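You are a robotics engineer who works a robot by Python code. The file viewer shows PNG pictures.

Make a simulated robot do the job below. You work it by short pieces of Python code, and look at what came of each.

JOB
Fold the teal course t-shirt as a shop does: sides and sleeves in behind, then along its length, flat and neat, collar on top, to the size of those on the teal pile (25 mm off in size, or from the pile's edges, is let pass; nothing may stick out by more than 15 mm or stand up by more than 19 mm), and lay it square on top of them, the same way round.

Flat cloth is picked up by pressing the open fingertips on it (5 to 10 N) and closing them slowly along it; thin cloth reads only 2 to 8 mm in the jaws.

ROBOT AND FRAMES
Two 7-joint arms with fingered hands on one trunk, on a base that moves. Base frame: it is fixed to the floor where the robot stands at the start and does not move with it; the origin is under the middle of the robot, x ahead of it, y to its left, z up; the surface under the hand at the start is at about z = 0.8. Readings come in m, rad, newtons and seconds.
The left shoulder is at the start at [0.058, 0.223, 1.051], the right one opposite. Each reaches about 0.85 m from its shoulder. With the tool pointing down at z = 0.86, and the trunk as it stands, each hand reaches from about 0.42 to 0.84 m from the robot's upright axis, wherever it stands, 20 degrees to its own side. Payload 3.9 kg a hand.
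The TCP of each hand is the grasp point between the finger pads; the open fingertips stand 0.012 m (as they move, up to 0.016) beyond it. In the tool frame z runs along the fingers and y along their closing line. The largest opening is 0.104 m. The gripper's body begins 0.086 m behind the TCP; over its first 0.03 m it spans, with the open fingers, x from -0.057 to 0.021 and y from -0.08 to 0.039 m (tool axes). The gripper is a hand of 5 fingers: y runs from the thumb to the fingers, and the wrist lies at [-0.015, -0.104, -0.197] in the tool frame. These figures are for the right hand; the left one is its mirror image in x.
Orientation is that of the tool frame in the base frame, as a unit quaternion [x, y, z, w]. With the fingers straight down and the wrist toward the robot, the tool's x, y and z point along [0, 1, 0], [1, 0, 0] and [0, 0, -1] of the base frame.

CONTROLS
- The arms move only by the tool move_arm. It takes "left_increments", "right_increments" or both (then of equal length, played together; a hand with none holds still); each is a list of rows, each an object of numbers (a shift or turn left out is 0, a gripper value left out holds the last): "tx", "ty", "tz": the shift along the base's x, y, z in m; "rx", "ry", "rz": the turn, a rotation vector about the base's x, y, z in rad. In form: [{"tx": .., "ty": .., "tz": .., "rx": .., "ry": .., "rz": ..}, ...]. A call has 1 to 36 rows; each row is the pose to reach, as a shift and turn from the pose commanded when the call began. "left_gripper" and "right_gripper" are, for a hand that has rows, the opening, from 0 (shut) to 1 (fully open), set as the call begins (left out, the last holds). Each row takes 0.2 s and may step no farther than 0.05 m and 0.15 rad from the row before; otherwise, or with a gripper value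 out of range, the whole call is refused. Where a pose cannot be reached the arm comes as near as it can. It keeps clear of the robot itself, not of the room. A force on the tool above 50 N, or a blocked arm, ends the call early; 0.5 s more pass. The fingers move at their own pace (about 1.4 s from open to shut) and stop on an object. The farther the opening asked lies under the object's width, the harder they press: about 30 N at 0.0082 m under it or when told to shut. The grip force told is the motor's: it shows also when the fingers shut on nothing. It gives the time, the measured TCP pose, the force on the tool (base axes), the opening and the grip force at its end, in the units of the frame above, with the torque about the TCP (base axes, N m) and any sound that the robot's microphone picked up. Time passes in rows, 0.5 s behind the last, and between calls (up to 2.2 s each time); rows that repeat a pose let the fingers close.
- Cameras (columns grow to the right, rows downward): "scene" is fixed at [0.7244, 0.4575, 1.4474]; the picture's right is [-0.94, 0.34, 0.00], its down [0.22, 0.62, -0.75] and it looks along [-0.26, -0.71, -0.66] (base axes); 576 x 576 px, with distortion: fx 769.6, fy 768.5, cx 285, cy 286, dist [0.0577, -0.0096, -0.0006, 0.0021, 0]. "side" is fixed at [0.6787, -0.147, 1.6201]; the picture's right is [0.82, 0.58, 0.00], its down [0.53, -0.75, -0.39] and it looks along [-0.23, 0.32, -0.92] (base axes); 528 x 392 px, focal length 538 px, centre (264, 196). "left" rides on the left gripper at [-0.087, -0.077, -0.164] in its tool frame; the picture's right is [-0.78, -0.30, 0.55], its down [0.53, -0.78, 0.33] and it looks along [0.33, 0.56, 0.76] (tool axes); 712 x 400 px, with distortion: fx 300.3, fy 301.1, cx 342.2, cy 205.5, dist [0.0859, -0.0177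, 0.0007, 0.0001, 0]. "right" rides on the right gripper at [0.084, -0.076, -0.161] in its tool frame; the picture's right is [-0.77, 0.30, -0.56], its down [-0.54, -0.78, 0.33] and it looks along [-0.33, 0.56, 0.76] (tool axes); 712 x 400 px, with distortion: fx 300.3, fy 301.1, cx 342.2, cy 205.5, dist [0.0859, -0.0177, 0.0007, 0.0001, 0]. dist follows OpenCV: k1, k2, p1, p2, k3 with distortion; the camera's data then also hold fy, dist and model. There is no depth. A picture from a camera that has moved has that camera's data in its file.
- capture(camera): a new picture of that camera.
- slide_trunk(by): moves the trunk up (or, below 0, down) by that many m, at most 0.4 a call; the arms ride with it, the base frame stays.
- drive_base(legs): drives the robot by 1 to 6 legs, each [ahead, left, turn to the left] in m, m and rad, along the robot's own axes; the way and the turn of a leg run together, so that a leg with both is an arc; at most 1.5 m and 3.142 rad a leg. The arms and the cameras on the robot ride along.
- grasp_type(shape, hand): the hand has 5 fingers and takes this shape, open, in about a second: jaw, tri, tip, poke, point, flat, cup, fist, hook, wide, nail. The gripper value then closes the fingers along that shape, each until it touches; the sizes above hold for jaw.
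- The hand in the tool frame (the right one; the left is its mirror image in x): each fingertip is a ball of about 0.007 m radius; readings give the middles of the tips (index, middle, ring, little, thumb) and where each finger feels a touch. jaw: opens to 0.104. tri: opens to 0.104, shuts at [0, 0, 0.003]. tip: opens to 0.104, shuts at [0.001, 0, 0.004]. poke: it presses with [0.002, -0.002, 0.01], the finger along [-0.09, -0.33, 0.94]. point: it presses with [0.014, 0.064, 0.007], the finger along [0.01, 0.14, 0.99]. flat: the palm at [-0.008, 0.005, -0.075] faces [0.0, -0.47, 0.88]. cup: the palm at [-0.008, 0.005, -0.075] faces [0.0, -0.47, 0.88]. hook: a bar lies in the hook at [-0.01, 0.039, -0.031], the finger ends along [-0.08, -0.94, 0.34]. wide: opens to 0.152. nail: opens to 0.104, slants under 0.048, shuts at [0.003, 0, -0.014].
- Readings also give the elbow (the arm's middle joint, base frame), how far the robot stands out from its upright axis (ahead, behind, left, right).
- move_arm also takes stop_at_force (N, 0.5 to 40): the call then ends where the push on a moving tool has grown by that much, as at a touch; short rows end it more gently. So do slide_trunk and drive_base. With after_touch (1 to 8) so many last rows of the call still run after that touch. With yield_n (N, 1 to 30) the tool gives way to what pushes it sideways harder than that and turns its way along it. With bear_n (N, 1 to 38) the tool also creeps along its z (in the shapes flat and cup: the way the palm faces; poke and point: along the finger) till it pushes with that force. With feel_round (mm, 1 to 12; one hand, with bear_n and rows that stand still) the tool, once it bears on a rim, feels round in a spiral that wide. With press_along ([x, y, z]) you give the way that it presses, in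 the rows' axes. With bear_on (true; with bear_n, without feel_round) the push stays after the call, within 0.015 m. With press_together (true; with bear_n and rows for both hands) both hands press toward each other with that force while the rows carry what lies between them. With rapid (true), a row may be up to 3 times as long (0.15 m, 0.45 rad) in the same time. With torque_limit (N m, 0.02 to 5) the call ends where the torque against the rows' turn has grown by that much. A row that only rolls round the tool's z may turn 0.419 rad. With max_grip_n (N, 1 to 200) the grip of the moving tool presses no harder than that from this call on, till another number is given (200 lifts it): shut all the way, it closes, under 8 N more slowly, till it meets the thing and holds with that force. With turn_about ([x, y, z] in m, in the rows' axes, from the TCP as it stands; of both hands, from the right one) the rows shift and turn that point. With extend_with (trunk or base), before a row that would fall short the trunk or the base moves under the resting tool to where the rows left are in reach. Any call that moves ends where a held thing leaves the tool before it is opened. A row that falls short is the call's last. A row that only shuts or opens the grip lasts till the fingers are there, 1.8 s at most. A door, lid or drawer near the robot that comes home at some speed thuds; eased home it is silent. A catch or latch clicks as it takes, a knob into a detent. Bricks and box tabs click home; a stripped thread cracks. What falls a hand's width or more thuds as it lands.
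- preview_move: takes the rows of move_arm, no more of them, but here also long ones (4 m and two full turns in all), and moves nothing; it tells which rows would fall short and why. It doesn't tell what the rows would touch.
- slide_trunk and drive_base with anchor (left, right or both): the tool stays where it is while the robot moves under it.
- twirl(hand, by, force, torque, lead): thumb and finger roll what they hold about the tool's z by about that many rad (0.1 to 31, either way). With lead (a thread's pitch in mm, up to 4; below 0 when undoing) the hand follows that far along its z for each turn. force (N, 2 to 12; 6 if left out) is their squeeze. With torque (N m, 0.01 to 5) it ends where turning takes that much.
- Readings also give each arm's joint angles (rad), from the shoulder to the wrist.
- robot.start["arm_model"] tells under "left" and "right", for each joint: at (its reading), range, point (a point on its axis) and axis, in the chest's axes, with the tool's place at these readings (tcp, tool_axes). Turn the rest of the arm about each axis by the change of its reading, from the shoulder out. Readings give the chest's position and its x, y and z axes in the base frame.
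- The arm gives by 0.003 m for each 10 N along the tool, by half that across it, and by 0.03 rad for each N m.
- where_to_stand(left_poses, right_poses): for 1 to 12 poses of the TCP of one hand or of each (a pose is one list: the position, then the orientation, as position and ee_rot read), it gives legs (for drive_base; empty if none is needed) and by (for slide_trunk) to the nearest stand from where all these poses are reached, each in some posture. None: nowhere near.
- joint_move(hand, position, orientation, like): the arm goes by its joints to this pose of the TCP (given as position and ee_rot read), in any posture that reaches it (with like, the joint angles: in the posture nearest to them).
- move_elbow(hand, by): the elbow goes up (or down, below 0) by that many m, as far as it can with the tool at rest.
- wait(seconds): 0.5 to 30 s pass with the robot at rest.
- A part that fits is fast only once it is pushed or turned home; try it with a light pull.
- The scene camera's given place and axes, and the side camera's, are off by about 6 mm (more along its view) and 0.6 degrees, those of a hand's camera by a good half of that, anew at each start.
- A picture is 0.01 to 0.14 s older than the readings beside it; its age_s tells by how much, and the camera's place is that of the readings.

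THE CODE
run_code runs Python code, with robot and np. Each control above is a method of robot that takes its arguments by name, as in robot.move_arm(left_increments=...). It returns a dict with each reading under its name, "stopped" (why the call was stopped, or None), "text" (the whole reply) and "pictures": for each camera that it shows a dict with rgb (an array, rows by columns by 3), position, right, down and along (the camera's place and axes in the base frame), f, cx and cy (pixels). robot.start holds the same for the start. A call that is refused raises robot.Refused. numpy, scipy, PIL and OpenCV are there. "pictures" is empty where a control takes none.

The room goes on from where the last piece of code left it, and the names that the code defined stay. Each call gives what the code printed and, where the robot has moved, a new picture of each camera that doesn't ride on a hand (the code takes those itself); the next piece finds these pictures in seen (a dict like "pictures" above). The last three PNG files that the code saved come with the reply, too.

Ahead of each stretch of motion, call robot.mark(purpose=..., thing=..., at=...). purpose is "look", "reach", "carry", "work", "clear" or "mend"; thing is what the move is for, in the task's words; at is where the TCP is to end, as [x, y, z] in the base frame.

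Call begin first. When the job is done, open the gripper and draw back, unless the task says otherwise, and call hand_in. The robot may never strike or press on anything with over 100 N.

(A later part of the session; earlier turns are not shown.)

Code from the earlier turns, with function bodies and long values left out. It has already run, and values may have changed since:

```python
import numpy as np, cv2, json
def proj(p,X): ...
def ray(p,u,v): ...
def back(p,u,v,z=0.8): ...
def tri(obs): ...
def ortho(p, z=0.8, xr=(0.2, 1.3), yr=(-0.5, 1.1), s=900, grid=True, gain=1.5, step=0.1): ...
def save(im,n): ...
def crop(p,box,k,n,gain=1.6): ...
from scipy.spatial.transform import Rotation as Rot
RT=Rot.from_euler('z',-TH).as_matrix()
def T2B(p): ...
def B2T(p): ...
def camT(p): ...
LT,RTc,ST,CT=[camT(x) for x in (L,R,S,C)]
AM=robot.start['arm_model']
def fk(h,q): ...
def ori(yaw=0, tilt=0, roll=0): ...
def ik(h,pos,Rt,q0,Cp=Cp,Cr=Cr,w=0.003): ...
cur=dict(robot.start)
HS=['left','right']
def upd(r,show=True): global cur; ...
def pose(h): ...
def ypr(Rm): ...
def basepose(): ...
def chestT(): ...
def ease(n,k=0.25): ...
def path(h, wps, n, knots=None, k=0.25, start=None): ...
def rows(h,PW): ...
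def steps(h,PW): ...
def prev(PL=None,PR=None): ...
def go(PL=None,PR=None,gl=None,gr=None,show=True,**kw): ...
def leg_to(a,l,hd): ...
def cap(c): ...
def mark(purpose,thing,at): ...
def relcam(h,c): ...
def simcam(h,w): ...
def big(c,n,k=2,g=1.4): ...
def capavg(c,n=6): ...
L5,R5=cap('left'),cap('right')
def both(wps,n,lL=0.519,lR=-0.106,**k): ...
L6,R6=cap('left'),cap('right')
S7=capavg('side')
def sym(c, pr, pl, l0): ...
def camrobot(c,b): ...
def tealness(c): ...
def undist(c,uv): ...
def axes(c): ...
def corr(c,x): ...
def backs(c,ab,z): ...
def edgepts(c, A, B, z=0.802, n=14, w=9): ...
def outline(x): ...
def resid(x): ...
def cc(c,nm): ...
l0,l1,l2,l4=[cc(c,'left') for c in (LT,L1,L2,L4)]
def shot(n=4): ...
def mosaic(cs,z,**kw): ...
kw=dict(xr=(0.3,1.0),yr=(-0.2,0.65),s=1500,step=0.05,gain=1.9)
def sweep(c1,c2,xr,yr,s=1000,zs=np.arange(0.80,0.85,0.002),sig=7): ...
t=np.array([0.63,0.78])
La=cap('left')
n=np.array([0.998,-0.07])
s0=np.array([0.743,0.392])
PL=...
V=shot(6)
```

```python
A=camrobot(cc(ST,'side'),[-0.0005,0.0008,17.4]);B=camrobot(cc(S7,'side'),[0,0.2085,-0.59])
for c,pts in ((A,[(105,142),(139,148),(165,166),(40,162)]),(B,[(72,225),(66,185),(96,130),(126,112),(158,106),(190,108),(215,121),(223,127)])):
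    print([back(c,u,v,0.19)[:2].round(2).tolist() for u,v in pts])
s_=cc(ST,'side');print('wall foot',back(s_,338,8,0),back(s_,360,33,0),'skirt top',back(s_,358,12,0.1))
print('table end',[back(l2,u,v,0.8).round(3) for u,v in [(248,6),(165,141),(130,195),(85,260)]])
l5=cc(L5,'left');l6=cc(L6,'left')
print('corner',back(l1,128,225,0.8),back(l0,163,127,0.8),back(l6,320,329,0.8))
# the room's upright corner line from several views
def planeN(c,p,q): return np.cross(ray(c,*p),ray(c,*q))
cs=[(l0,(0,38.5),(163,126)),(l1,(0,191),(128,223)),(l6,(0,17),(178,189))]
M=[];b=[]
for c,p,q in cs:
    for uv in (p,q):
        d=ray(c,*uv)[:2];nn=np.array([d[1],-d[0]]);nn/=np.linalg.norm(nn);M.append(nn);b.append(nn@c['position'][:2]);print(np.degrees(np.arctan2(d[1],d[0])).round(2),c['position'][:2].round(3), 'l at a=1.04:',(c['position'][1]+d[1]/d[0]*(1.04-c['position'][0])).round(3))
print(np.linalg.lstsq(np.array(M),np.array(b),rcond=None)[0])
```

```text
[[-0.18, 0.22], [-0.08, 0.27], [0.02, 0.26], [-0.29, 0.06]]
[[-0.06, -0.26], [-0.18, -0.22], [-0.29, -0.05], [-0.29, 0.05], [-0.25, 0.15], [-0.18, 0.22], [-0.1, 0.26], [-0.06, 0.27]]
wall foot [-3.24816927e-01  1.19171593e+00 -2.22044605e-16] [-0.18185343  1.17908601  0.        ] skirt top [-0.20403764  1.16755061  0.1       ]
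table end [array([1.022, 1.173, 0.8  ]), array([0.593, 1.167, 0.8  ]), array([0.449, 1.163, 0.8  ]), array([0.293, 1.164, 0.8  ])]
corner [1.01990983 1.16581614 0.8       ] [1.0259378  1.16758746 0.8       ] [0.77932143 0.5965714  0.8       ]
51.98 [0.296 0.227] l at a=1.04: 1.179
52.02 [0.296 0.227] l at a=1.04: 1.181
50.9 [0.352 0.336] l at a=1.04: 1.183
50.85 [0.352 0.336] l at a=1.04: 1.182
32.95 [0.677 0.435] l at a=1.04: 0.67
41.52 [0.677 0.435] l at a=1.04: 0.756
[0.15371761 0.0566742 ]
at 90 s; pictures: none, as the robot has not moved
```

```python
def chest_at(a,l,hd,dz):
    x=np.interp(dz,[0,0.09],[0.0195,-0.010]);pitch=np.interp(dz,[0,0.09],[9.6,3.5]);z=1.057+dz*1.03
    Rz=Rot.from_euler('z',hd,degrees=True).as_matrix()
    return np.array([a,l,0])+Rz@[x,0,z], Rz@Rot.from_euler('y',pitch,degrees=True).as_matrix()
print(chest_at(0.06,0.2113,0.3,0.09),chestT())
# wrist centre in the tool frame
WR={}
for h in HS:
    p,Rr,pts=fk(h,AM[h]['at']); WR[h]=Rr.T@(pts[5]-p); print(h,WR[h].round(3),np.linalg.norm(pts[3]-pts[1]),np.linalg.norm(pts[5]-pts[3]))
def slack(h,w,cp,cr):
    wr=np.array(w[:3])+ori(*w[3:6])@WR[h]; sh=cp+cr@np.array(AM[h]['point'][1]); return 0.628-np.linalg.norm(wr-sh)
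def sets(yl,yr,yl2):
    return [('left',[0.607,-0.10,0.813,yl,-3,0]),('right',[0.808,-0.10,0.813,yr,7,0]),
     ('left',[0.615,0.2,1.08,yl,0,0]),('right',[0.82,0.2,1.08,yr,0,0]),
     ('left',[0.625,0.525,0.85,yl,0,0]),('right',[0.832,0.525,0.85,yr,0,0]),
     ('left',[0.618,0.215,0.815,yl2,7,0]),('right',[0.828,0.215,0.815,yr,7,0])]
out=[]
for dz in [0,0.045,0.09]:
  for hd in range(0,45,5):
    for l in np.arange(0.12,0.36,0.02):
      a=0.235-(0.02-dz*0.3)*np.cos(np.radians(hd))-0.175*np.sin(np.radians(hd))
      a=min(a,0.19)
      cp,cr=chest_at(a,l,hd,dz); sl=[slack(h,w,cp,cr) for h,w in sets(-75,75,65)]
      out.append((min(sl),dz,hd,round(a,3),round(l,2),np.round(sl,3)))
out.sort(key=lambda x:-x[0])
for o in out[:12]: print(o)
```

```text
(array([0.05000014, 0.21124764, 1.1497    ]), array([[ 9.98121116e-01, -5.23596383e-03,  6.10477027e-02],
       [ 5.22619770e-03,  9.99986292e-01,  3.19647945e-04],
       [-6.10485395e-02,  0.00000000e+00,  9.98134798e-01]])) (array([0.05020501, 0.20897602, 1.1507    ]), array([[ 9.98108034e-01, -4.86493244e-03,  6.06816338e-02],
       [ 4.89920321e-03,  1.00000509e+00, -6.85064463e-04],
       [-6.06000000e-02,  1.00000000e-03,  9.98200000e-01]]))
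left [ 0.015 -0.104 -0.197] 0.3282554797714731 0.30301511513454243
right [-0.015 -0.104 -0.197] 0.3282426389121316 0.3030717571797148
(np.float64(-0.021083240052813146), 0, 5, 0.19, np.float64(0.3), array([-0.021,  0.018,  0.137,  0.041,  0.229, -0.02 ,  0.094,  0.082]))
(np.float64(-0.021605357743955556), 0, 10, np.float64(0.185), np.float64(0.28), array([-0.022,  0.036,  0.125,  0.053,  0.2  , -0.015,  0.092,  0.095]))
(np.float64(-0.026570676867386123), 0, 10, np.float64(0.185), np.float64(0.26), array([-0.006,  0.045,  0.133,  0.052,  0.194, -0.027,  0.107,  0.094]))
(np.float64(-0.028459260779552076), 0, 15, np.float64(0.17), np.float64(0.26), array([-0.028,  0.044,  0.104,  0.056,  0.162, -0.019,  0.083,  0.098]))
(np.float64(-0.029671439522893195), 0.045, 10, 0.19, np.float64(0.28), array([-0.03 ,  0.023,  0.138,  0.062,  0.188, -0.027,  0.081,  0.079]))
(np.float64(-0.029696329609200767), 0, 0, 0.19, np.float64(0.32), array([-0.023, -0.006,  0.144,  0.024,  0.252, -0.03 ,  0.093,  0.063]))
(np.float64(-0.03002476745989624), 0, 15, np.float64(0.17), np.float64(0.24), array([-0.014,  0.053,  0.111,  0.054,  0.155, -0.03 ,  0.097,  0.097]))
(np.float64(-0.03067184039831361), 0.045, 15, np.float64(0.183), np.float64(0.26), array([-0.031,  0.038,  0.124,  0.072,  0.157, -0.024,  0.078,  0.09 ]))
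(np.float64(-0.03092996312889007), 0, 5, 0.19, np.float64(0.28), array([-0.005,  0.027,  0.146,  0.04 ,  0.224, -0.031,  0.11 ,  0.082]))
(np.float64(-0.033049059178153595), 0, 20, np.float64(0.156), np.float64(0.22), array([-0.022,  0.06 ,  0.088,  0.056,  0.116, -0.033,  0.086,  0.099]))
(np.float64(-0.035009858083881906), 0.045, 15, np.float64(0.183), np.float64(0.24), array([-0.016,  0.048,  0.13 ,  0.07 ,  0.15 , -0.035,  0.092,  0.089]))
(np.float64(-0.03532184115389336), 0.045, 5, 0.19, np.float64(0.3), array([-0.033, -0.   ,  0.146,  0.044,  0.212, -0.035,  0.08 ,  0.061]))
at 90 s; pictures: none, as the robot has not moved
```

```python
Sx=camrobot(V['side'],basepose())
crop(V['side'],(0,0,240,240),4,'c1.png',3.0)
print('spring tops',sym(Sx,(49.5,135),(165,67),0),'drum',sym(Sx,(63,110),(177,42),0))
def ikbest(h,w,cp,cr,seeds=None):
    best=None
    for q0 in (seeds or [np.array(AM[h]['at']),np.array([1.3,1.2,-1.3,1.8,0.9,-1.0,0.9]) if h=='left' else np.array([1.3,1.2,-1.3,1.8,-2.2,1.1,-2.2])]):
        q,e=ik(h,w[:3],ori(*w[3:6]),q0,cp,cr)
        if best is None or e<best[1]-1e-4: best=(q,e)
    return best
def chain(h,ws,cp,cr,q=None):
    for w in ws:
        q,e=ikbest(h,w,cp,cr,None if q is None else [q]); pts=fk(h,q)[2]@cr.T+cp
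        print(' ',h,np.round(w,3).tolist(),'err',round(e,4),'slack',round(slack(h,w,cp,cr),3),'q',q.round(2),'elb',pts[3].round(2))
    return q
cp,cr=chest_at(0.165,0.19,8,0.09)
ql=chain('left',[[0.66,0.1,0.95,-40,0,0],[0.617,-0.10,0.813,-80,-4,0],[0.62,0.0,0.95,-80,0,0],[0.625,0.1,1.04,-80,0,0]],cp,cr)
qr=chain('right',[[0.78,-0.1,0.95,35,0,0],[0.80,-0.10,0.813,78,6,0],[0.80,0.0,0.95,78,0,0],[0.808,0.1,1.04,78,0,0]],cp,cr)
cp,cr=chest_at(0.165,0.39,8,0.09)
ql=chain('left',[[0.63,0.3,1.04,-80,0,0],[0.636,0.51,0.845,-80,0,0],[0.62,0.4,0.95,0,0,0],[0.62,0.3,0.9,40,0,0],[0.618,0.215,0.815,70,7,0]],cp,cr,ql)
qr=chain('right',[[0.812,0.3,1.04,78,0,0],[0.82,0.51,0.845,78,0,0],[0.828,0.215,0.815,85,7,0]],cp,cr,qr)
```

```text
spring tops (array([-0.215,  0.169,  0.469]), array([ 0.3,  0.5, -0.3, -0.5])) drum (array([0.008, 0.121, 0.816]), array([-0.1, -0.2,  0.1,  0.2]))
  left [0.66, 0.1, 0.95, -40.0, 0.0, 0.0] err 0.0001 slack 0.139 q [ 1.35  0.02 -1.23  1.5   0.92 -1.31  0.53] elb [0.48 0.45 1.06]
  left [0.617, -0.1, 0.813, -80.0, -4.0, 0.0] err 0.0419 slack -0.006 q [ 1.28 -0.4  -1.57  0.89  1.37 -0.82 -0.28] elb [0.46 0.31 1.05]
  left [0.62, 0.0, 0.95, -80.0, 0.0, 0.0] err 0.0 slack 0.078 q [ 1.51 -0.19 -1.4   1.15  1.53 -1.07 -0.24] elb [0.49 0.38 1.11]
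  left [0.625, 0.1, 1.04, -80.0, 0.0, 0.0] err 0.0 slack 0.115 q [ 1.62  0.07 -1.27  1.37  1.66 -1.23 -0.25] elb [0.49 0.46 1.15]
  right [0.78, -0.1, 0.95, 35.0, 0.0, 0.0] err 0.0363 slack 0.127 q [ 1.98  1.11 -2.06  1.61 -1.58  0.74 -3.  ] elb [ 0.42 -0.29  1.19]
  right [0.8, -0.1, 0.813, 78.0, 6.0, 0.0] err 0.0102 slack 0.011 q [ 1.37  0.47 -2.57  0.03 -2.85 -1.49 -1.83] elb [ 0.52 -0.13  1.06]
  right [0.8, 0.0, 0.95, 78.0, 0.0, 0.0] err 0.0654 slack 0.053 q [ 1.59  0.34 -2.57  0.03 -2.86 -1.62 -1.58] elb [ 0.55 -0.08  1.12]
  right [0.808, 0.1, 1.04, 78.0, 0.0, 0.0] err 0.0702 slack 0.043 q [ 1.74  0.18 -2.57  0.03 -2.86 -1.62 -1.36] elb [ 0.55 -0.03  1.17]
  left [0.63, 0.3, 1.04, -80.0, 0.0, 0.0] err 0.0 slack 0.11 q [ 1.62  0.06 -1.27  1.35  1.66 -1.24 -0.26] elb [0.49 0.66 1.15]
  left [0.636, 0.51, 0.845, -80.0, 0.0, 0.0] err 0.0 slack 0.145 q [ 1.24  0.58 -1.32  1.53  1.66 -1.07 -0.73] elb [0.4  0.81 1.04]
  left [0.62, 0.4, 0.95, 0.0, 0.0, 0.0] err 0.0001 slack 0.222 q [ 1.24  0.15 -1.17  1.87  0.61 -1.82  1.21] elb [0.46 0.69 1.03]
  left [0.62, 0.3, 0.9, 40.0, 0.0, 0.0] err 0.0001 slack 0.103 q [ 1.34 -0.3  -1.44  1.31  0.65 -2.01  1.95] elb [0.47 0.54 1.06]
  left [0.618, 0.215, 0.815, 70.0, 7.0, 0.0] err 0.091 slack -0.04 q [ 1.22 -0.4  -1.57  1.11  0.71 -1.95  2.47] elb [0.45 0.51 1.03]
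  right [0.812, 0.3, 1.04, 78.0, 0.0, 0.0] err 0.0687 slack 0.039 q [ 1.74  0.18 -2.57  0.03 -2.86 -1.61 -1.36] elb [0.55 0.17 1.17]
  right [0.82, 0.51, 0.845, 78.0, 0.0, 0.0] err 0.0439 slack -0.014 q [ 1.68 -0.03 -2.57  0.63 -2.86 -0.69 -1.44] elb [0.55 0.24 1.15]
  right [0.828, 0.215, 0.815, 85.0, 7.0, 0.0] err 0.0036 slack -0.004 q [ 1.39  0.29 -2.57  0.03 -2.86 -1.42 -1.79] elb [0.54 0.13 1.06]
at 90 s; pictures: c1.png
```

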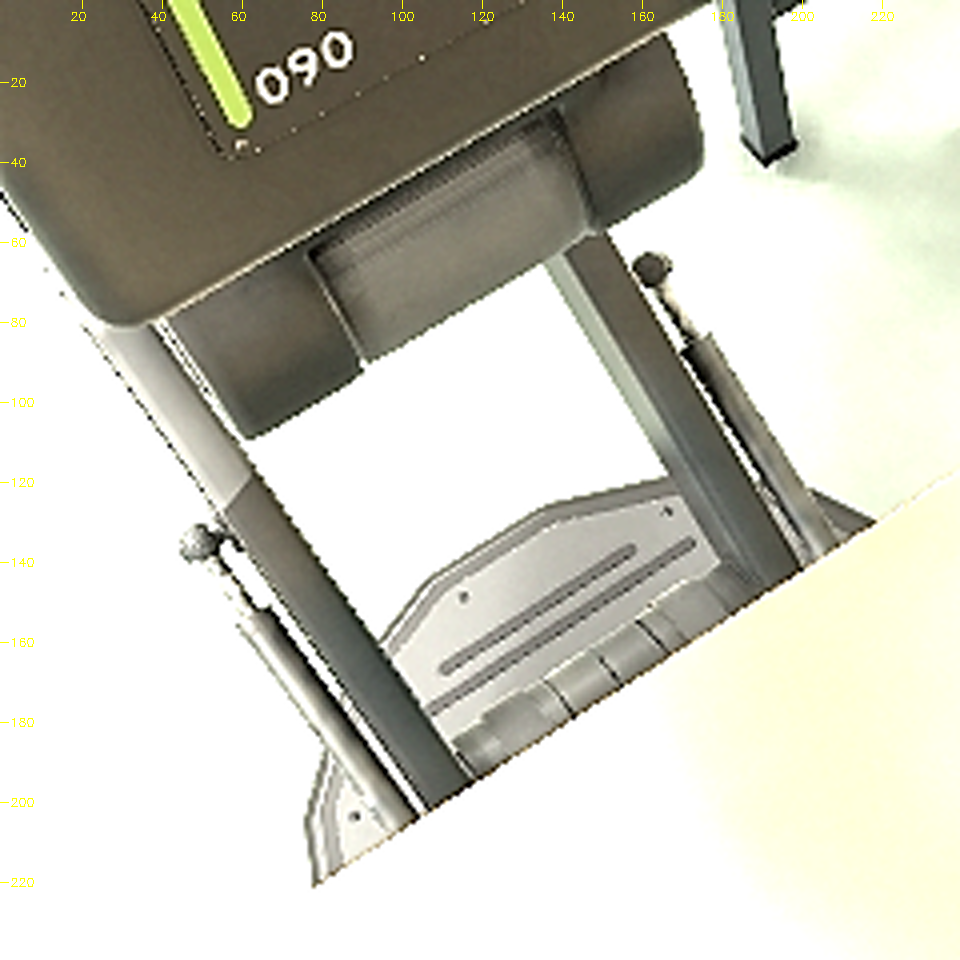

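```python
# analytic-style search: sample the elbow circle, test all joint limits
ZERO={}
for h in HS:
    m=AM[h]; p,Rr,pts=fk(h,np.zeros(7)); ax=[]
    Rm=np.eye(3)
    for i in range(7):
        a_=np.array(m['axis'][i]);a_/=np.linalg.norm(a_); ax.append(Rm@a_); Rm=Rm@Rot.from_rotvec(a_*(0-m['at'][i])).as_matrix()
    ZERO[h]=(np.array(ax),pts,p,Rr); print(h,np.round(ax,2).tolist(),pts.round(3).tolist())
```

```text
left [[0.0, -1.0, -0.0], [1.0, 0.0, 0.0], [-0.0, -0.0, 1.0], [0.0, -1.0, -0.0], [-0.0, -0.0, 1.0], [0.0, -1.0, -0.0], [-0.0, -0.0, 1.0]] [[0.038, 0.153, 0.0], [0.038, 0.223, 0.0], [0.038, 0.223, -0.098], [0.058, 0.223, -0.327], [0.039, 0.223, -0.424], [0.039, 0.223, -0.63], [0.039, 0.223, -0.685]]
right [[0.0, -1.0, -0.0], [-1.0, -0.0, -0.0], [0.0, 0.0, -1.0], [0.0, -1.0, -0.0], [0.0, 0.0, -1.0], [-0.0, -1.0, -0.0], [0.0, 0.0, -1.0]] [[0.038, -0.154, 0.0], [0.038, -0.223, 0.0], [0.038, -0.223, -0.098], [0.059, -0.223, -0.327], [0.039, -0.223, -0.424], [0.039, -0.223, -0.63], [0.039, -0.223, -0.685]]
at 90 s; pictures: none, as the robot has not moved
```

```python
import warnings; warnings.filterwarnings('ignore')
q4s=np.linspace(0.13,2.513,400)
def wvec(q4): 
    e=np.array([0.0202,0,-0.3274]); f=np.array([-0.0195,0,-0.3024]); return e+Rot.from_rotvec(np.outer(np.atleast_1d(q4),[0,-1,0])).apply(f)
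ds=np.linalg.norm(wvec(q4s),axis=1)
PHI=np.radians(np.arange(0,360,4))
def aik(h,w,cp,cr):
    sg=1 if h=='left' else -1
    S0=ZERO[h][1][1]; Rt=cr.T@ori(*w[3:6]); W=cr.T@(np.array(w[:3])-cp)+Rt@WR[h]-S0; d=np.linalg.norm(W)
    if d>ds[0] or d<ds[-1]: return None
    q4=np.interp(-d,-ds,q4s); w0=wvec(q4)[0]; u=W/d; v=np.cross(w0/d,u)
    Ra=Rot.from_rotvec(v/np.linalg.norm(v)*np.arccos(np.clip(w0@u/d,-1,1)))
    R3=Rot.from_rotvec(np.outer(PHI,u))*Ra
    e=R3.as_euler('YXZ'); q1=-e[:,0];q2=sg*e[:,1];q3=sg*e[:,2]
    Rw=(R3*Rot.from_rotvec([0,-q4,0])).inv()*Rot.from_matrix(Rt@ZERO[h][3].T)
    f=Rw.as_euler('ZYZ'); wrap=lambda x:(x+np.pi)%(2*np.pi)-np.pi
    q5=sg*f[:,0];q6=-f[:,1];q7=sg*f[:,2]   # branch with q6<0
    Q=np.c_[q1,q2,q3,np.full(len(PHI),q4),wrap(q5),q6,wrap(q7)]
    el=(R3.apply([0.0202,0,-0.3274])+S0)@cr.T+cp
    return Q,el
def margin(h,w,cp,cr,lmax=9,zmin=0.92,ret=False):
    s=aik(h,w,cp,cr)
    if s is None: return (-1+slack(h,w,cp,cr),None,None) if ret else -1+slack(h,w,cp,cr)
    Q,el=s; rg=np.array(AM[h]['range']); m=np.minimum(Q-rg[:,0],rg[:,1]-Q); m[:,3]=np.minimum(m[:,3],(Q[:,3]-0.2)*0.5)
    m=m.min(1); m=np.minimum(m,np.minimum((lmax-el[:,1])*5,(el[:,2]-zmin)*5)); i=m.argmax()
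    return (m[i],Q[i],el[i]) if ret else m[i]
cp,cr=chestT()
for h in HS:
    p,Rm=pose(h); m,q,el=margin(h,np.r_[p,ypr(Rm)],cp,cr,ret=True); pp,RR,_=fk(h,q); print(m,q.round(2),cr@pp+cp-p,ypr(cr@RR).round(1))
def amax(hd,dz): return min(0.19,0.232-0.025*np.cos(np.radians(hd))-0.165*abs(np.sin(np.radians(hd))))
def chest_at(a,l,hd,dz):
    x=0.0195-dz*0.33 if dz<0.12 else -0.02;pitch=max(9.6-dz*68,0);z=1.057+dz*1.03
    Rz=Rot.from_euler('z',hd,degrees=True).as_matrix()
    return np.array([a,l,0])+Rz@[x,0,z], Rz@Rot.from_euler('y',pitch,degrees=True).as_matrix()
def search(ps,ls,hds,dzs=(0.09,),top=6,lmax=9,da=(0,)):
    out=[]
    for dz in dzs:
      for hd in hds:
        for l in ls:
          for d in da:
            a=amax(hd,dz)+d;cp,cr=chest_at(a,l,hd,dz); ms=[margin(h,w,cp,cr,lmax) for h,w in ps]
            out.append((round(min(ms),3),dz,hd,round(a,3),round(l,2),np.round(ms,2).tolist()))
    out.sort(key=lambda x:-x[0])
    for o in out[:top]: print('  ',*o)
print('hem start');search([('left',[0.617,-0.10,0.813,-80,-4,0]),('right',[0.80,-0.10,0.813,75,6,0])],np.arange(0.14,0.3,0.02),range(-15,25,5),(0,0.09))
print('hem end');search([('left',[0.636,0.51,0.845,-80,0,0]),('right',[0.82,0.51,0.845,75,0,0])],np.arange(0.2,0.6,0.04),range(-10,35,5),(0,0.09))
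for yl in (45,60,75):
    print('pick',yl);search([('left',[0.62,0.215,0.815,yl,6,0]),('right',[0.828,0.215,0.815,88,6,0])],np.arange(0.14,0.34,0.02),range(-15,35,5),(0,0.09,0.15),top=4)
```

```text
0.5365870319472972 [ 1.2   0.27 -0.79  1.27  0.55 -1.43  0.55] [0.00041014 0.00039692 0.0005554 ] [-4.1  2.1  0.1]
0.6445286669692477 [ 1.78  0.84 -1.83  1.49  1.23 -0.94  0.81] [ 0.00032403 -0.00075486  0.00110176] [ 0.1 -0.3  0.2]
hem start
   0.355 0 -5 0.19 0.14 [0.35, 0.39]
   0.29 0 -5 0.19 0.16 [0.29, 0.37]
   0.259 0 -10 0.179 0.14 [0.47, 0.26]
   0.241 0 0 0.19 0.14 [0.24, 0.46]
   0.232 0 -10 0.179 0.16 [0.4, 0.23]
   0.224 0 -5 0.19 0.18 [0.22, 0.35]
hem end
   0.518 0 15 0.165 0.52 [0.58, 0.52]
   0.517 0 10 0.179 0.56 [0.61, 0.52]
   0.513 0 20 0.152 0.48 [0.53, 0.51]
   0.5 0 10 0.179 0.52 [0.71, 0.5]
   0.494 0 15 0.165 0.48 [0.67, 0.49]
   0.492 0 5 0.19 0.56 [0.73, 0.49]
pick 45
   0.332 0 5 0.19 0.18 [0.34, 0.33]
   0.331 0 10 0.179 0.16 [0.33, 0.35]
   0.328 0 10 0.179 0.14 [0.37, 0.33]
   0.321 0 15 0.165 0.14 [0.32, 0.36]
pick 60
   0.306 0 10 0.179 0.14 [0.31, 0.33]
   0.27 0 10 0.179 0.16 [0.27, 0.35]
   0.269 0 5 0.19 0.18 [0.27, 0.33]
   0.268 0 5 0.19 0.14 [0.27, 0.29]
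pick 75
   0.238 0 10 0.179 0.14 [0.24, 0.33]
   0.207 0 10 0.179 0.16 [0.21, 0.35]
   0.189 0 5 0.19 0.14 [0.19, 0.29]
   0.178 0 15 0.165 0.14 [0.18, 0.36]
at 90 s; pictures: none, as the robot has not moved
```

```python
def tab(name,ps,stands,lmax=9):
    print(name)
    for s_ in stands:
        cp,cr=chest_at(*s_); print('  ',s_,[round(margin(h,w,cp,cr,lmax),2) for h,w in ps])
tab('hem start',[('left',[0.617,-0.10,0.813,-80,-4,0]),('left',[0.617,-0.10,0.813,-70,-4,0]),('right',[0.80,-0.10,0.813,75,6,0]),('right',[0.80,-0.10,0.813,68,6,0])],[(0.19,0.19,-5,0.09),(0.19,0.19,0,0.09),(0.19,0.19,-5,0.03),(0.19,0.19,-5,0),(0.18,0.19,-5,0),(0.18,0.19,0,0)])
tab('hem end + pick',[('left',[0.636,0.51,0.845,-80,0,0]),('right',[0.82,0.51,0.845,75,0,0]),('right',[0.82,0.51,0.845,68,0,0]),('left',[0.62,0.215,0.815,50,6,0]),('left',[0.62,0.215,0.815,65,6,0]),('right',[0.828,0.215,0.815,85,6,0])],[(0.14,0.2,25,0),(0.15,0.25,20,0),(0.165,0.28,15,0),(0.165,0.32,15,0),(0.18,0.32,10,0),(0.19,0.36,5,0),(0.19,0.36,0,0),(0.19,0.40,0,0),(0.165,0.32,15,0.09),(0.18,0.2,10,0),(0.18,0.2,10,0.09)])
ps=[('left',[0.618,1.085,0.89,75,0,0]),('right',[0.833,1.067,0.89,85,0,0]),('left',[0.59,0.76,1.23,75,15,0]),('right',[0.805,0.745,1.23,85,15,0])]
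print('place');search(ps,np.arange(0.62,0.83,0.04),range(15,65,5),(0.05,0.09,0.13),lmax=1.09,top=10)
```

```text
hem start
   (0.19, 0.19, -5, 0.09) [np.float64(0.13), np.float64(0.14), np.float64(-1.0), np.float64(0.17)]
   (0.19, 0.19, 0, 0.09) [np.float64(0.0), np.float64(0.02), np.float64(0.19), np.float64(0.28)]
   (0.19, 0.19, -5, 0.03) [np.float64(0.18), np.float64(0.18), np.float64(0.27), np.float64(0.34)]
   (0.19, 0.19, -5, 0) [np.float64(0.19), np.float64(0.19), np.float64(0.34), np.float64(0.4)]
   (0.18, 0.19, -5, 0) [np.float64(0.18), np.float64(0.19), np.float64(0.29), np.float64(0.36)]
   (0.18, 0.19, 0, 0) [np.float64(0.06), np.float64(0.07), np.float64(0.37), np.float64(0.43)]
hem end + pick
   (0.14, 0.2, 25, 0) [np.float64(0.41), np.float64(-1.02), np.float64(-1.01), np.float64(-0.01), np.float64(-0.11), np.float64(0.47)]
   (0.15, 0.25, 20, 0) [np.float64(0.56), np.float64(-0.01), np.float64(0.14), np.float64(-0.06), np.float64(-0.16), np.float64(0.46)]
   (0.165, 0.28, 15, 0) [np.float64(0.66), np.float64(0.13), np.float64(0.21), np.float64(-0.05), np.float64(-0.14), np.float64(0.45)]
   (0.165, 0.32, 15, 0) [np.float64(0.68), np.float64(0.27), np.float64(0.32), np.float64(-0.19), np.float64(-0.3), np.float64(0.45)]
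   (0.18, 0.32, 10, 0) [np.float64(0.74), np.float64(0.23), np.float64(0.28), np.float64(-0.08), np.float64(-0.17), np.float64(0.44)]
   (0.19, 0.36, 5, 0) [np.float64(0.64), np.float64(0.27), np.float64(0.32), np.float64(-0.12), np.float64(-0.21), np.float64(0.4)]
   (0.19, 0.36, 0, 0) [np.float64(0.57), np.float64(0.14), np.float64(0.21), np.float64(-0.03), np.float64(-0.1), np.float64(0.33)]
   (0.19, 0.4, 0, 0) [np.float64(0.56), np.float64(0.25), np.float64(0.3), np.float64(-0.16), np.float64(-0.27), np.float64(0.31)]
   (0.165, 0.32, 15, 0.09) [np.float64(0.58), np.float64(-1.01), np.float64(0.04), np.float64(-0.2), np.float64(-0.38), np.float64(0.27)]
   (0.18, 0.2, 10, 0) [np.float64(0.67), np.float64(-1.05), np.float64(-1.04), np.float64(0.22), np.float64(0.16), np.float64(0.41)]
   (0.18, 0.2, 10, 0.09) [np.float64(0.58), np.float64(-1.08), np.float64(-1.07), np.float64(0.23), np.float64(0.16), np.float64(0.2)]
place
   -1.038 0.05 20 0.152 0.82 [-0.0, -1.04, -1.04, 0.2]
   -1.043 0.09 25 0.14 0.82 [0.04, -1.04, -1.04, 0.27]
   -1.045 0.05 15 0.165 0.82 [-0.05, -1.05, -1.02, 0.18]
   -1.048 0.05 25 0.14 0.78 [0.05, -1.05, -1.03, 0.23]
   -1.05 0.05 30 0.128 0.78 [0.08, -1.04, -1.05, 0.25]
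   -1.05 0.05 35 0.117 0.74 [0.17, -1.05, -1.05, 0.27]
   -1.05 0.13 30 0.128 0.82 [0.14, -1.05, -1.05, 0.33]
   -1.052 0.09 20 0.152 0.82 [-0.02, -1.05, -1.03, 0.25]
   -1.054 0.09 30 0.128 0.78 [0.1, -1.05, -1.04, 0.3]
   -1.054 0.09 35 0.117 0.78 [0.15, -1.04, -1.05, 0.31]
at 90 s; pictures: none, as the robot has not moved
```

```python
def amax(hd,dz):
    c,s_=np.cos(np.radians(hd)),abs(np.sin(np.radians(hd)))
    return min(0.19,0.235-0.025*c-(0.128 if dz>=0.06 else 0.175)*s_)
for yl,tl,yr,tr in [(75,0,85,0),(70,0,72,0),(70,10,75,10),(60,20,75,20)]:
    print('end',yl,tl,yr,tr);search([('left',[0.618,1.085,0.89,yl,tl,0]),('right',[0.833,1.067,0.89,yr,tr,0])],np.arange(0.66,0.83,0.04),range(15,70,5),(0.06,0.09),lmax=1.09,top=4)
for yl,tl,yr,tr in [(75,0,85,0),(70,20,75,20),(70,35,75,35)]:
    print('touch',yl,tl,yr,tr);search([('left',[0.59,0.76,1.23,yl,tl,0]),('right',[0.805,0.745,1.23,yr,tr,0])],np.arange(0.42,0.83,0.04),range(15,70,5),(0.06,0.09,0.13),lmax=1.09,top=4)
```

```text
end 75 0 85 0
   0.079 0.06 40 0.134 0.78 [0.09, 0.08]
   0.064 0.09 45 0.127 0.78 [0.06, 0.09]
   0.055 0.06 45 0.127 0.78 [0.06, 0.2]
   0.039 0.06 35 0.141 0.82 [0.04, 0.16]
end 70 0 72 0
   0.131 0.06 45 0.127 0.74 [0.13, 0.18]
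   0.124 0.09 40 0.134 0.78 [0.12, 0.16]
   0.098 0.06 40 0.134 0.78 [0.1, 0.24]
   0.09 0.06 35 0.141 0.78 [0.09, 0.15]
end 70 10 75 10
   0.167 0.06 40 0.134 0.74 [0.17, 0.22]
   0.155 0.09 45 0.127 0.74 [0.15, 0.22]
   0.151 0.06 45 0.127 0.7 [0.21, 0.15]
   0.148 0.09 35 0.141 0.78 [0.15, 0.19]
end 60 20 75 20
   0.224 0.06 45 0.127 0.7 [0.22, 0.27]
   0.22 0.06 50 0.121 0.66 [0.25, 0.22]
   0.196 0.09 45 0.127 0.74 [0.2, 0.31]
   0.195 0.06 40 0.134 0.7 [0.22, 0.2]
touch 75 0 85 0
   0.131 0.13 25 0.158 0.66 [0.13, 0.18]
   0.126 0.13 30 0.149 0.62 [0.13, 0.16]
   0.115 0.13 20 0.168 0.7 [0.11, 0.19]
   0.108 0.13 35 0.141 0.58 [0.11, 0.13]
touch 70 20 75 20
   0.299 0.13 15 0.178 0.58 [0.31, 0.3]
   0.295 0.13 25 0.158 0.54 [0.29, 0.32]
   0.294 0.13 30 0.149 0.5 [0.32, 0.29]
   0.293 0.09 25 0.158 0.54 [0.29, 0.29]
touch 70 35 75 35
   0.327 0.13 35 0.141 0.42 [0.33, 0.34]
   0.325 0.09 30 0.149 0.46 [0.32, 0.36]
   0.325 0.09 35 0.141 0.42 [0.33, 0.32]
   0.317 0.06 35 0.141 0.42 [0.34, 0.32]
at 90 s; pictures: none, as the robot has not moved
```

```python
cpA,crA=chest_at(0.19,0.18,-3,0.09)
for h,w in [('left',[0.617,-0.10,0.813,-78,-4,0]),('right',[0.80,-0.10,0.813,70,6,0]),('right',[0.80,-0.10,0.813,74,6,0])]:
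    m,q,el=margin(h,w,cpA,crA,ret=True); print(h,round(m,2),None if q is None else q.round(2))
cp,cr=chestT()
wt=[0.665,-0.04,0.935,62,4,0]
m,qt,el=margin('right',wt,cp,cr,ret=True); print(m,qt.round(2),el)
q0=np.array(cur['right_joint angles']);print(q0)
for s_ in np.linspace(0,1,9):
    p,Rm,pts=fk('right',q0+(qt-q0)*s_); print((cr@p+cp).round(2),'cam',(cr@(p+Rm@[0.084,-0.076,-0.161])+cp).round(2),'wrist',(cr@pts[5]+cp).round(2))
```

```text
left 0.13 [ 1.33 -0.28 -1.6   0.97  1.34 -0.88 -0.06]
right 0.21 [ 1.07  0.28 -0.07  0.63  0.95 -1.55 -1.44]
right 0.15 [ 1.13  0.27 -0.09  0.51  0.96 -1.56 -1.54]
0.47102185298119736 [ 1.77  0.78 -1.92  1.14  2.36 -0.92 -1.01] [ 0.33473011 -0.23002668  1.17552468]
[ 1.81   0.838 -1.876  1.503 -1.901  0.92  -2.313]
[ 0.68 -0.06  0.94] cam [0.6  0.02 1.1 ] wrist [ 0.57 -0.08  1.14]
[0.67 0.03 0.97] cam [0.63 0.01 1.16] wrist [ 0.58 -0.09  1.14]
[0.7  0.07 1.04] cam [ 0.67 -0.05  1.19] wrist [ 0.59 -0.1   1.13]
[0.75 0.05 1.11] cam [ 0.69 -0.12  1.18] wrist [ 0.59 -0.11  1.13]
[ 0.81 -0.02  1.13] cam [ 0.69 -0.18  1.12] wrist [ 0.6  -0.12  1.13]
[ 0.83 -0.1   1.08] cam [ 0.65 -0.2   1.06] wrist [ 0.61 -0.12  1.13]
[ 0.8  -0.14  1.  ] cam [ 0.6  -0.16  1.02] wrist [ 0.61 -0.13  1.13]
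[ 0.74 -0.11  0.94] cam [ 0.57 -0.11  1.04] wrist [ 0.62 -0.14  1.13]
[ 0.67 -0.04  0.94] cam [ 0.55 -0.08  1.09] wrist [ 0.62 -0.15  1.13]
at 90 s; pictures: none, as the robot has not moved
```

```python
mark('reach','hem of the t-shirt',[0.80,-0.10,0.82])
quat=Rot.from_matrix(RT@ori(*wt[3:])).as_quat()
r=upd(robot.joint_move(hand='right',position=[float(x) for x in T2B(wt[:3])],orientation=[float(x) for x in quat],like=[float(x) for x in qt]))
print(cur['right_joint angles'],[ (k,v) for k,v in r.items() if 'allow' in k])
t0=cur['time_s']
r=upd(robot.drive_base(legs=[leg_to(0.188,0.183,-3)]))
print(basepose(),cur['time_s']-t0); print(r['text'][:300])
V=shot(4)
big(V['right'],'r.png');save(mosaic([V['side'],V['scene']],0.812,**kw),'o1.png')
```

```text
t 96.1 stopped None
  left [0.7201 0.3201 0.9519] ypr [-4.   2.   0.1] F [0.1 0.3 0.2] open 0.0701 gf 0.1 elb [0.38 0.52 1.04]
  right [ 0.6654 -0.0403  0.9347] ypr [62.   3.9 -0. ] F [ 0.   0.  -0.1] open 0.0333 gf 0.2 elb [ 0.33 -0.23  1.16]
[1.709, 0.799, -1.792, 1.154, 2.257, -0.955, -0.956] []
t 98.2 stopped None
  left [0.8555 0.2522 0.9524] ypr [-7.4  2.   0.1] F [-0.1  0.4  0.3] open 0.0701 gf 0.1 elb [0.53 0.47 1.04]
  right [ 0.7798 -0.1042  0.9349] ypr [58.7  3.8 -0. ] F [ 0.3  0.4 -0.7] open 0.0333 gf 0.1 elb [ 0.44 -0.28  1.16]
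[ 0.19314253  0.18156589 -2.94000173] 2.1000000000000085
time_s: 98.2
left_position: [0.8918, -0.0152, 0.9524]
left_ee_rot: [0.842, 0.539, 0.01, 0.014]
left_wrist_force: [0.0, 0.4, 0.3]
left_torque: [-0.05, 0.03, -0.02]
left_opening: 0.0701
left_grasp_force: 0.1
left_shape: jaw
left_fingertips: [[-0.0064, 0.0411, 0.0049], [0.011, 0.0426, 0.0041], [0.0274,
at 98 s; pictures: scene, side, r.png, o1.png
```

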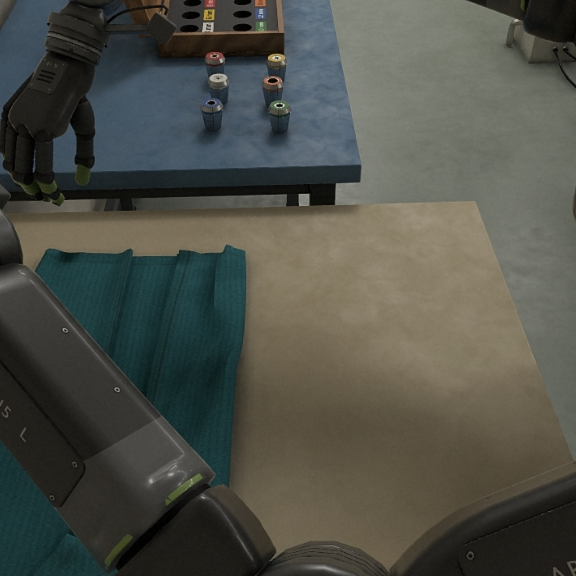

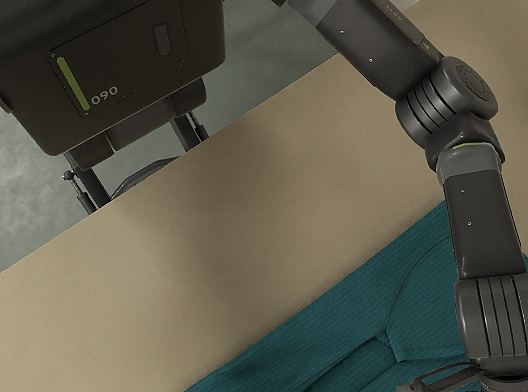

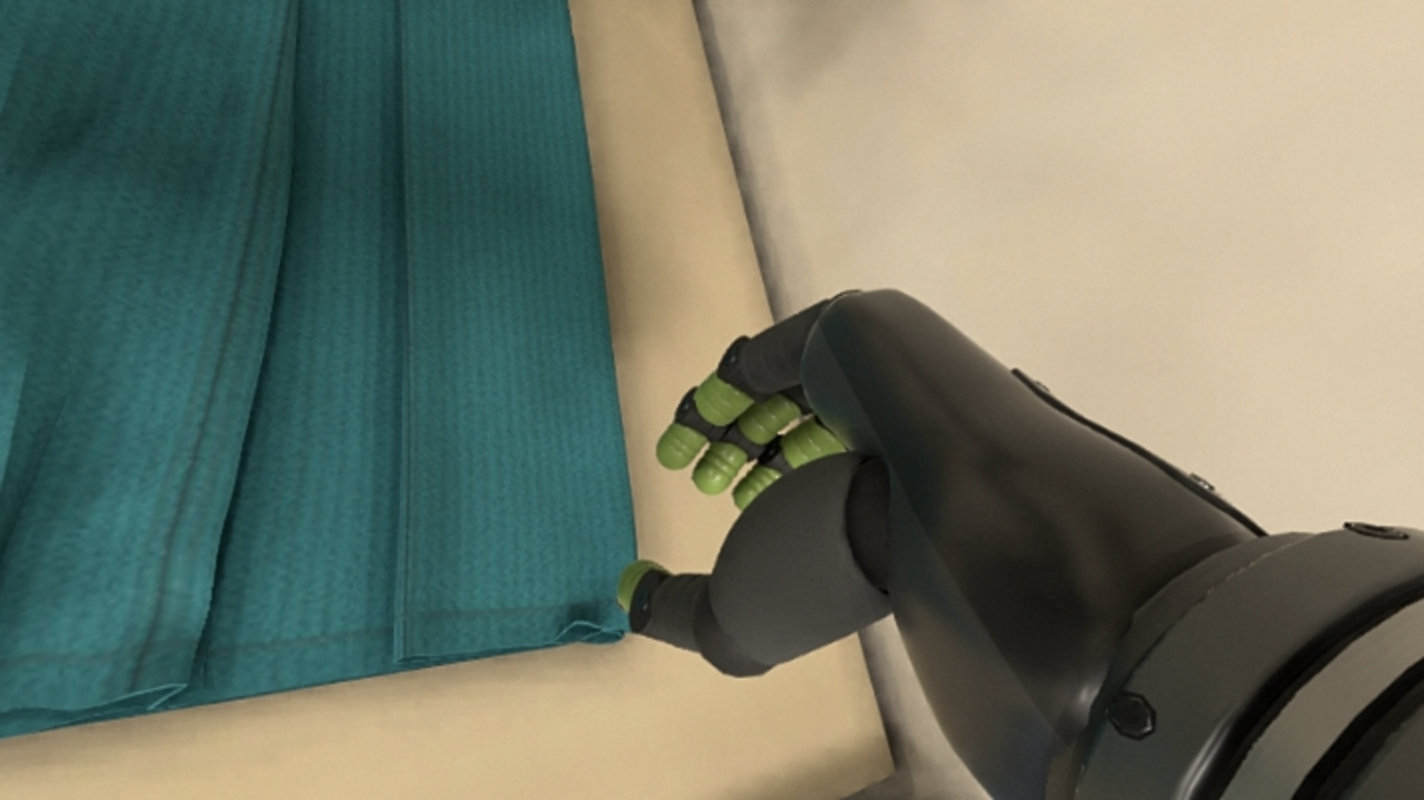

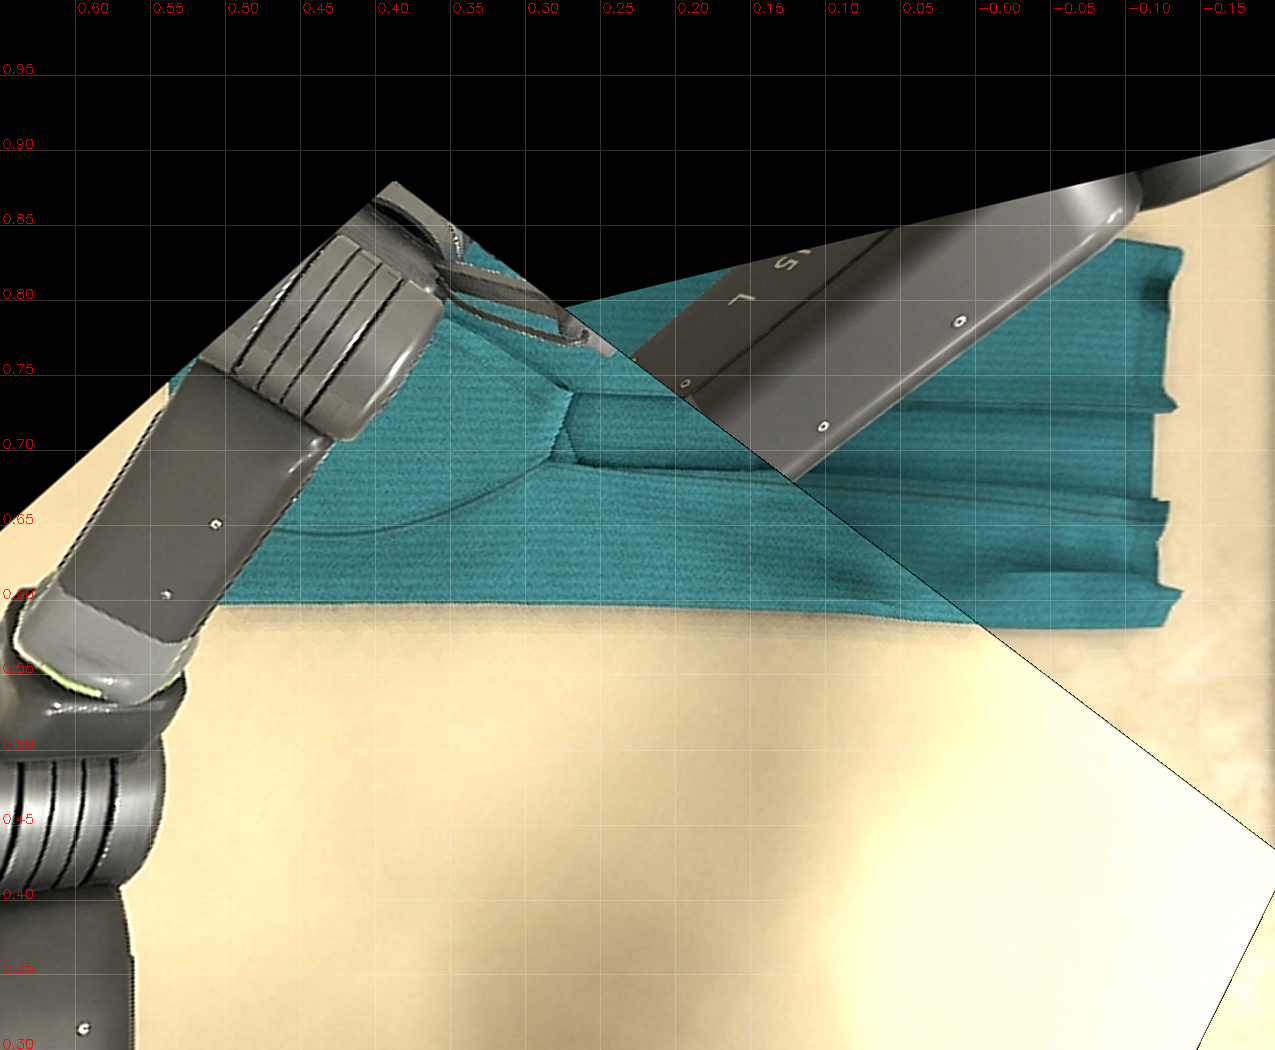

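```python
save(mosaic([V['right']],0.803,xr=(0.56,0.88),yr=(-0.18,0.06),s=3500,step=0.02,gain=1.6),'o1.png')
print(tri([(V['right'],93.5,342.5),(V['scene'],179,250.5)]),tri([(V['right'],198,329.5),(V['scene'],130,249.5)]))
PL=path('left',[[0.72,0.13,0.945,-35,0,0],[0.63,-0.05,0.90,-70,-3,0],[0.617,-0.10,0.85,-78,-4,0],[0.617,-0.10,0.812,-78,-4,0]],20)
PR=path('right',[[0.80,-0.10,0.87,72,6,0],[0.80,-0.10,0.812,72,6,0]],20)
r=prev(PL,PR)
```

```text
(array([ 0.6646869 , -0.12202374,  0.8167297 ]), [array([0., 0.]), array([ 0., -0.])]) (array([ 0.72591436, -0.12611547,  0.81681726]), [array([ 1.3, -0.3]), array([0.7, 0.1])])
left steps (np.float64(0.035), 0.096)
right steps (np.float64(0.009), 0.034)
every row is in reach
left fingertips at the last pose, as now bent (base frame): [[0.549, -0.32, 0.805], [0.566, -0.322, 0.804], [0.582, -0.325, 0.808], [0.597, -0.327, 0.82], [0.563, -0.237, 0.811]]
right fingertips at the last pose, as now bent (base frame): [[0.742, -0.312, 0.812], [0.756, -0.322, 0.811], [0.769, -0.331, 0.815], [0.782, -0.341, 0.827], [0.72, -0.354, 0.807]]
at 98 s; pictures: scene, side, o1.png
```

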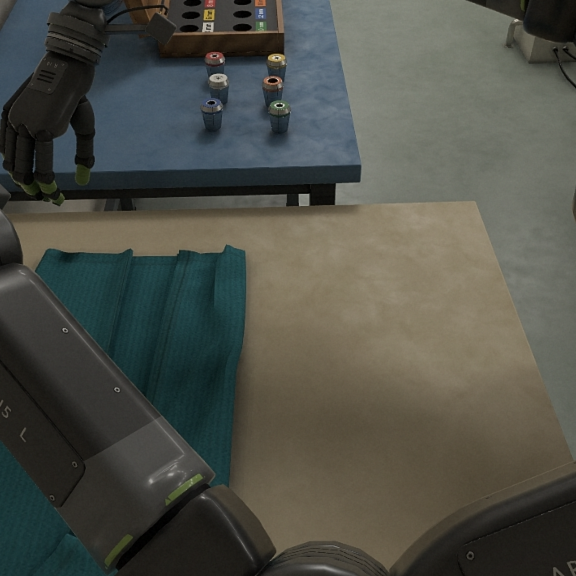

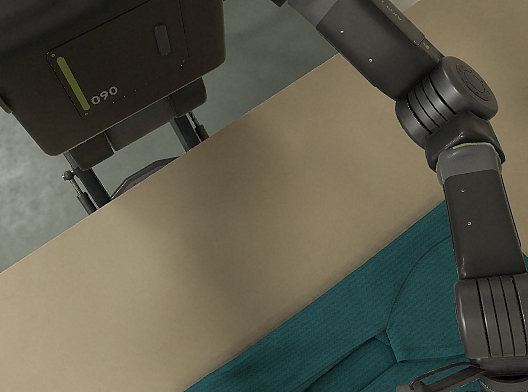

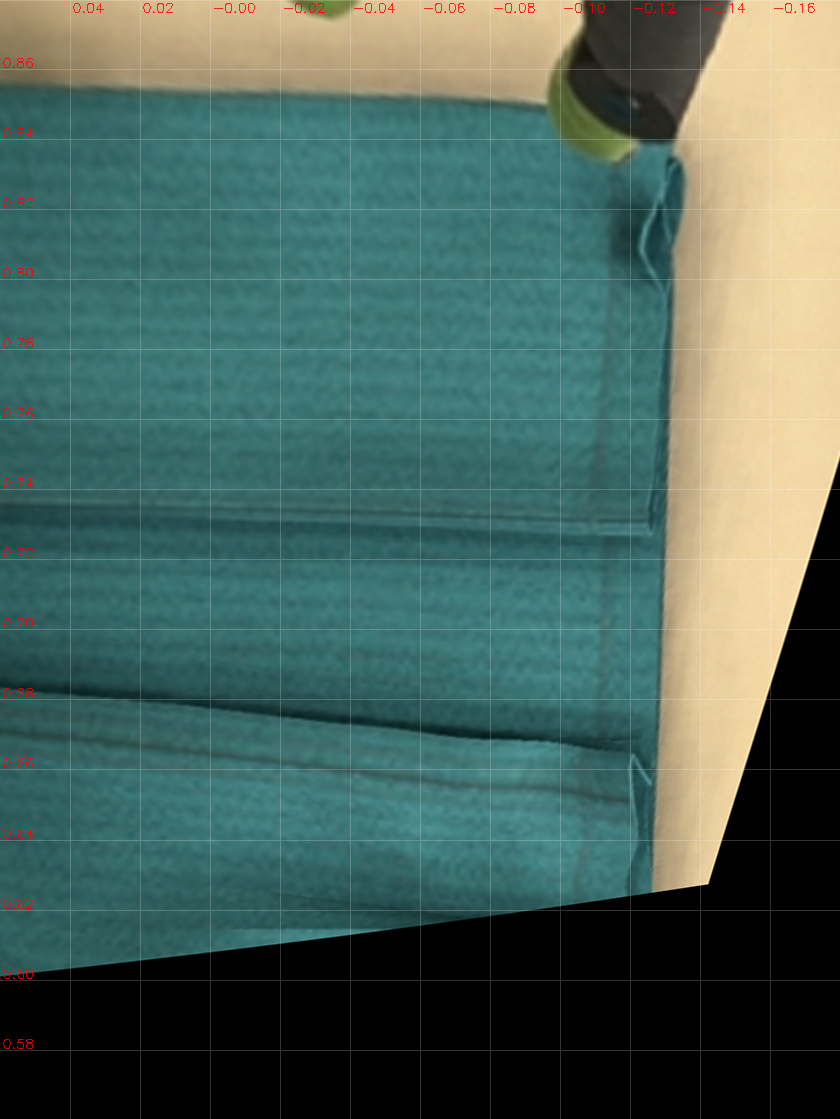

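```python
PL=path('left',[[0.72,0.13,0.945,-35,0,0],[0.628,-0.05,0.90,-72,-3,0],[0.613,-0.104,0.845,-84,-4,0]],18)
PR=path('right',[[0.795,-0.108,0.88,70,6,0],[0.797,-0.109,0.845,73,7,0]],18)
print(steps('left',PL))
r=go(PL,PR,0.35,0.35)
V=shot(3)
big(V['left'],'l.png')
save(mosaic([V['left']],0.803,xr=(0.52,0.76),yr=(-0.18,0.06),s=3500,step=0.02,gain=1.9),'o1.png')
print(cur['left_joint angles'],cur['right_joint angles'])
def tips(h):
    p,Rm=pose(h); return p+np.array(cur[h+'_fingertips'])@Rm.T
print(tips('left').round(4),tips('right').round(4))
```

```text
(np.float64(0.034), 0.103)
t 102.2 stopped None
  left [ 0.613  -0.1036  0.8443] ypr [-84.   -4.2  -0.3] F [-0.2  0.2  0.2] open 0.0368 gf 0.1 elb [0.52 0.28 1.06]
  right [ 0.7973 -0.1093  0.8449] ypr [72.7  6.9  0.2] F [ 0.1 -0.1 -0.3] open 0.0368 gf 0.0 elb [ 0.48 -0.22  1.1 ]
[1.342, -0.281, -1.487, 0.983, 1.356, -0.986, -0.19] [1.447, 0.583, -1.63, 0.665, 2.386, -1.187, -1.485]
[[ 0.6092 -0.1281  0.8384]
 [ 0.6264 -0.1268  0.8388]
 [ 0.6427 -0.1266  0.8425]
 [ 0.659  -0.1277  0.853 ]
 [ 0.6107 -0.0766  0.8426]] [[ 0.7995 -0.0834  0.8447]
 [ 0.8145 -0.0886  0.8435]
 [ 0.8311 -0.0931  0.8488]
 [ 0.8456 -0.0974  0.8603]
 [ 0.7907 -0.1332  0.8386]]
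at 102 s; pictures: scene, side, l.png, o1.png
```

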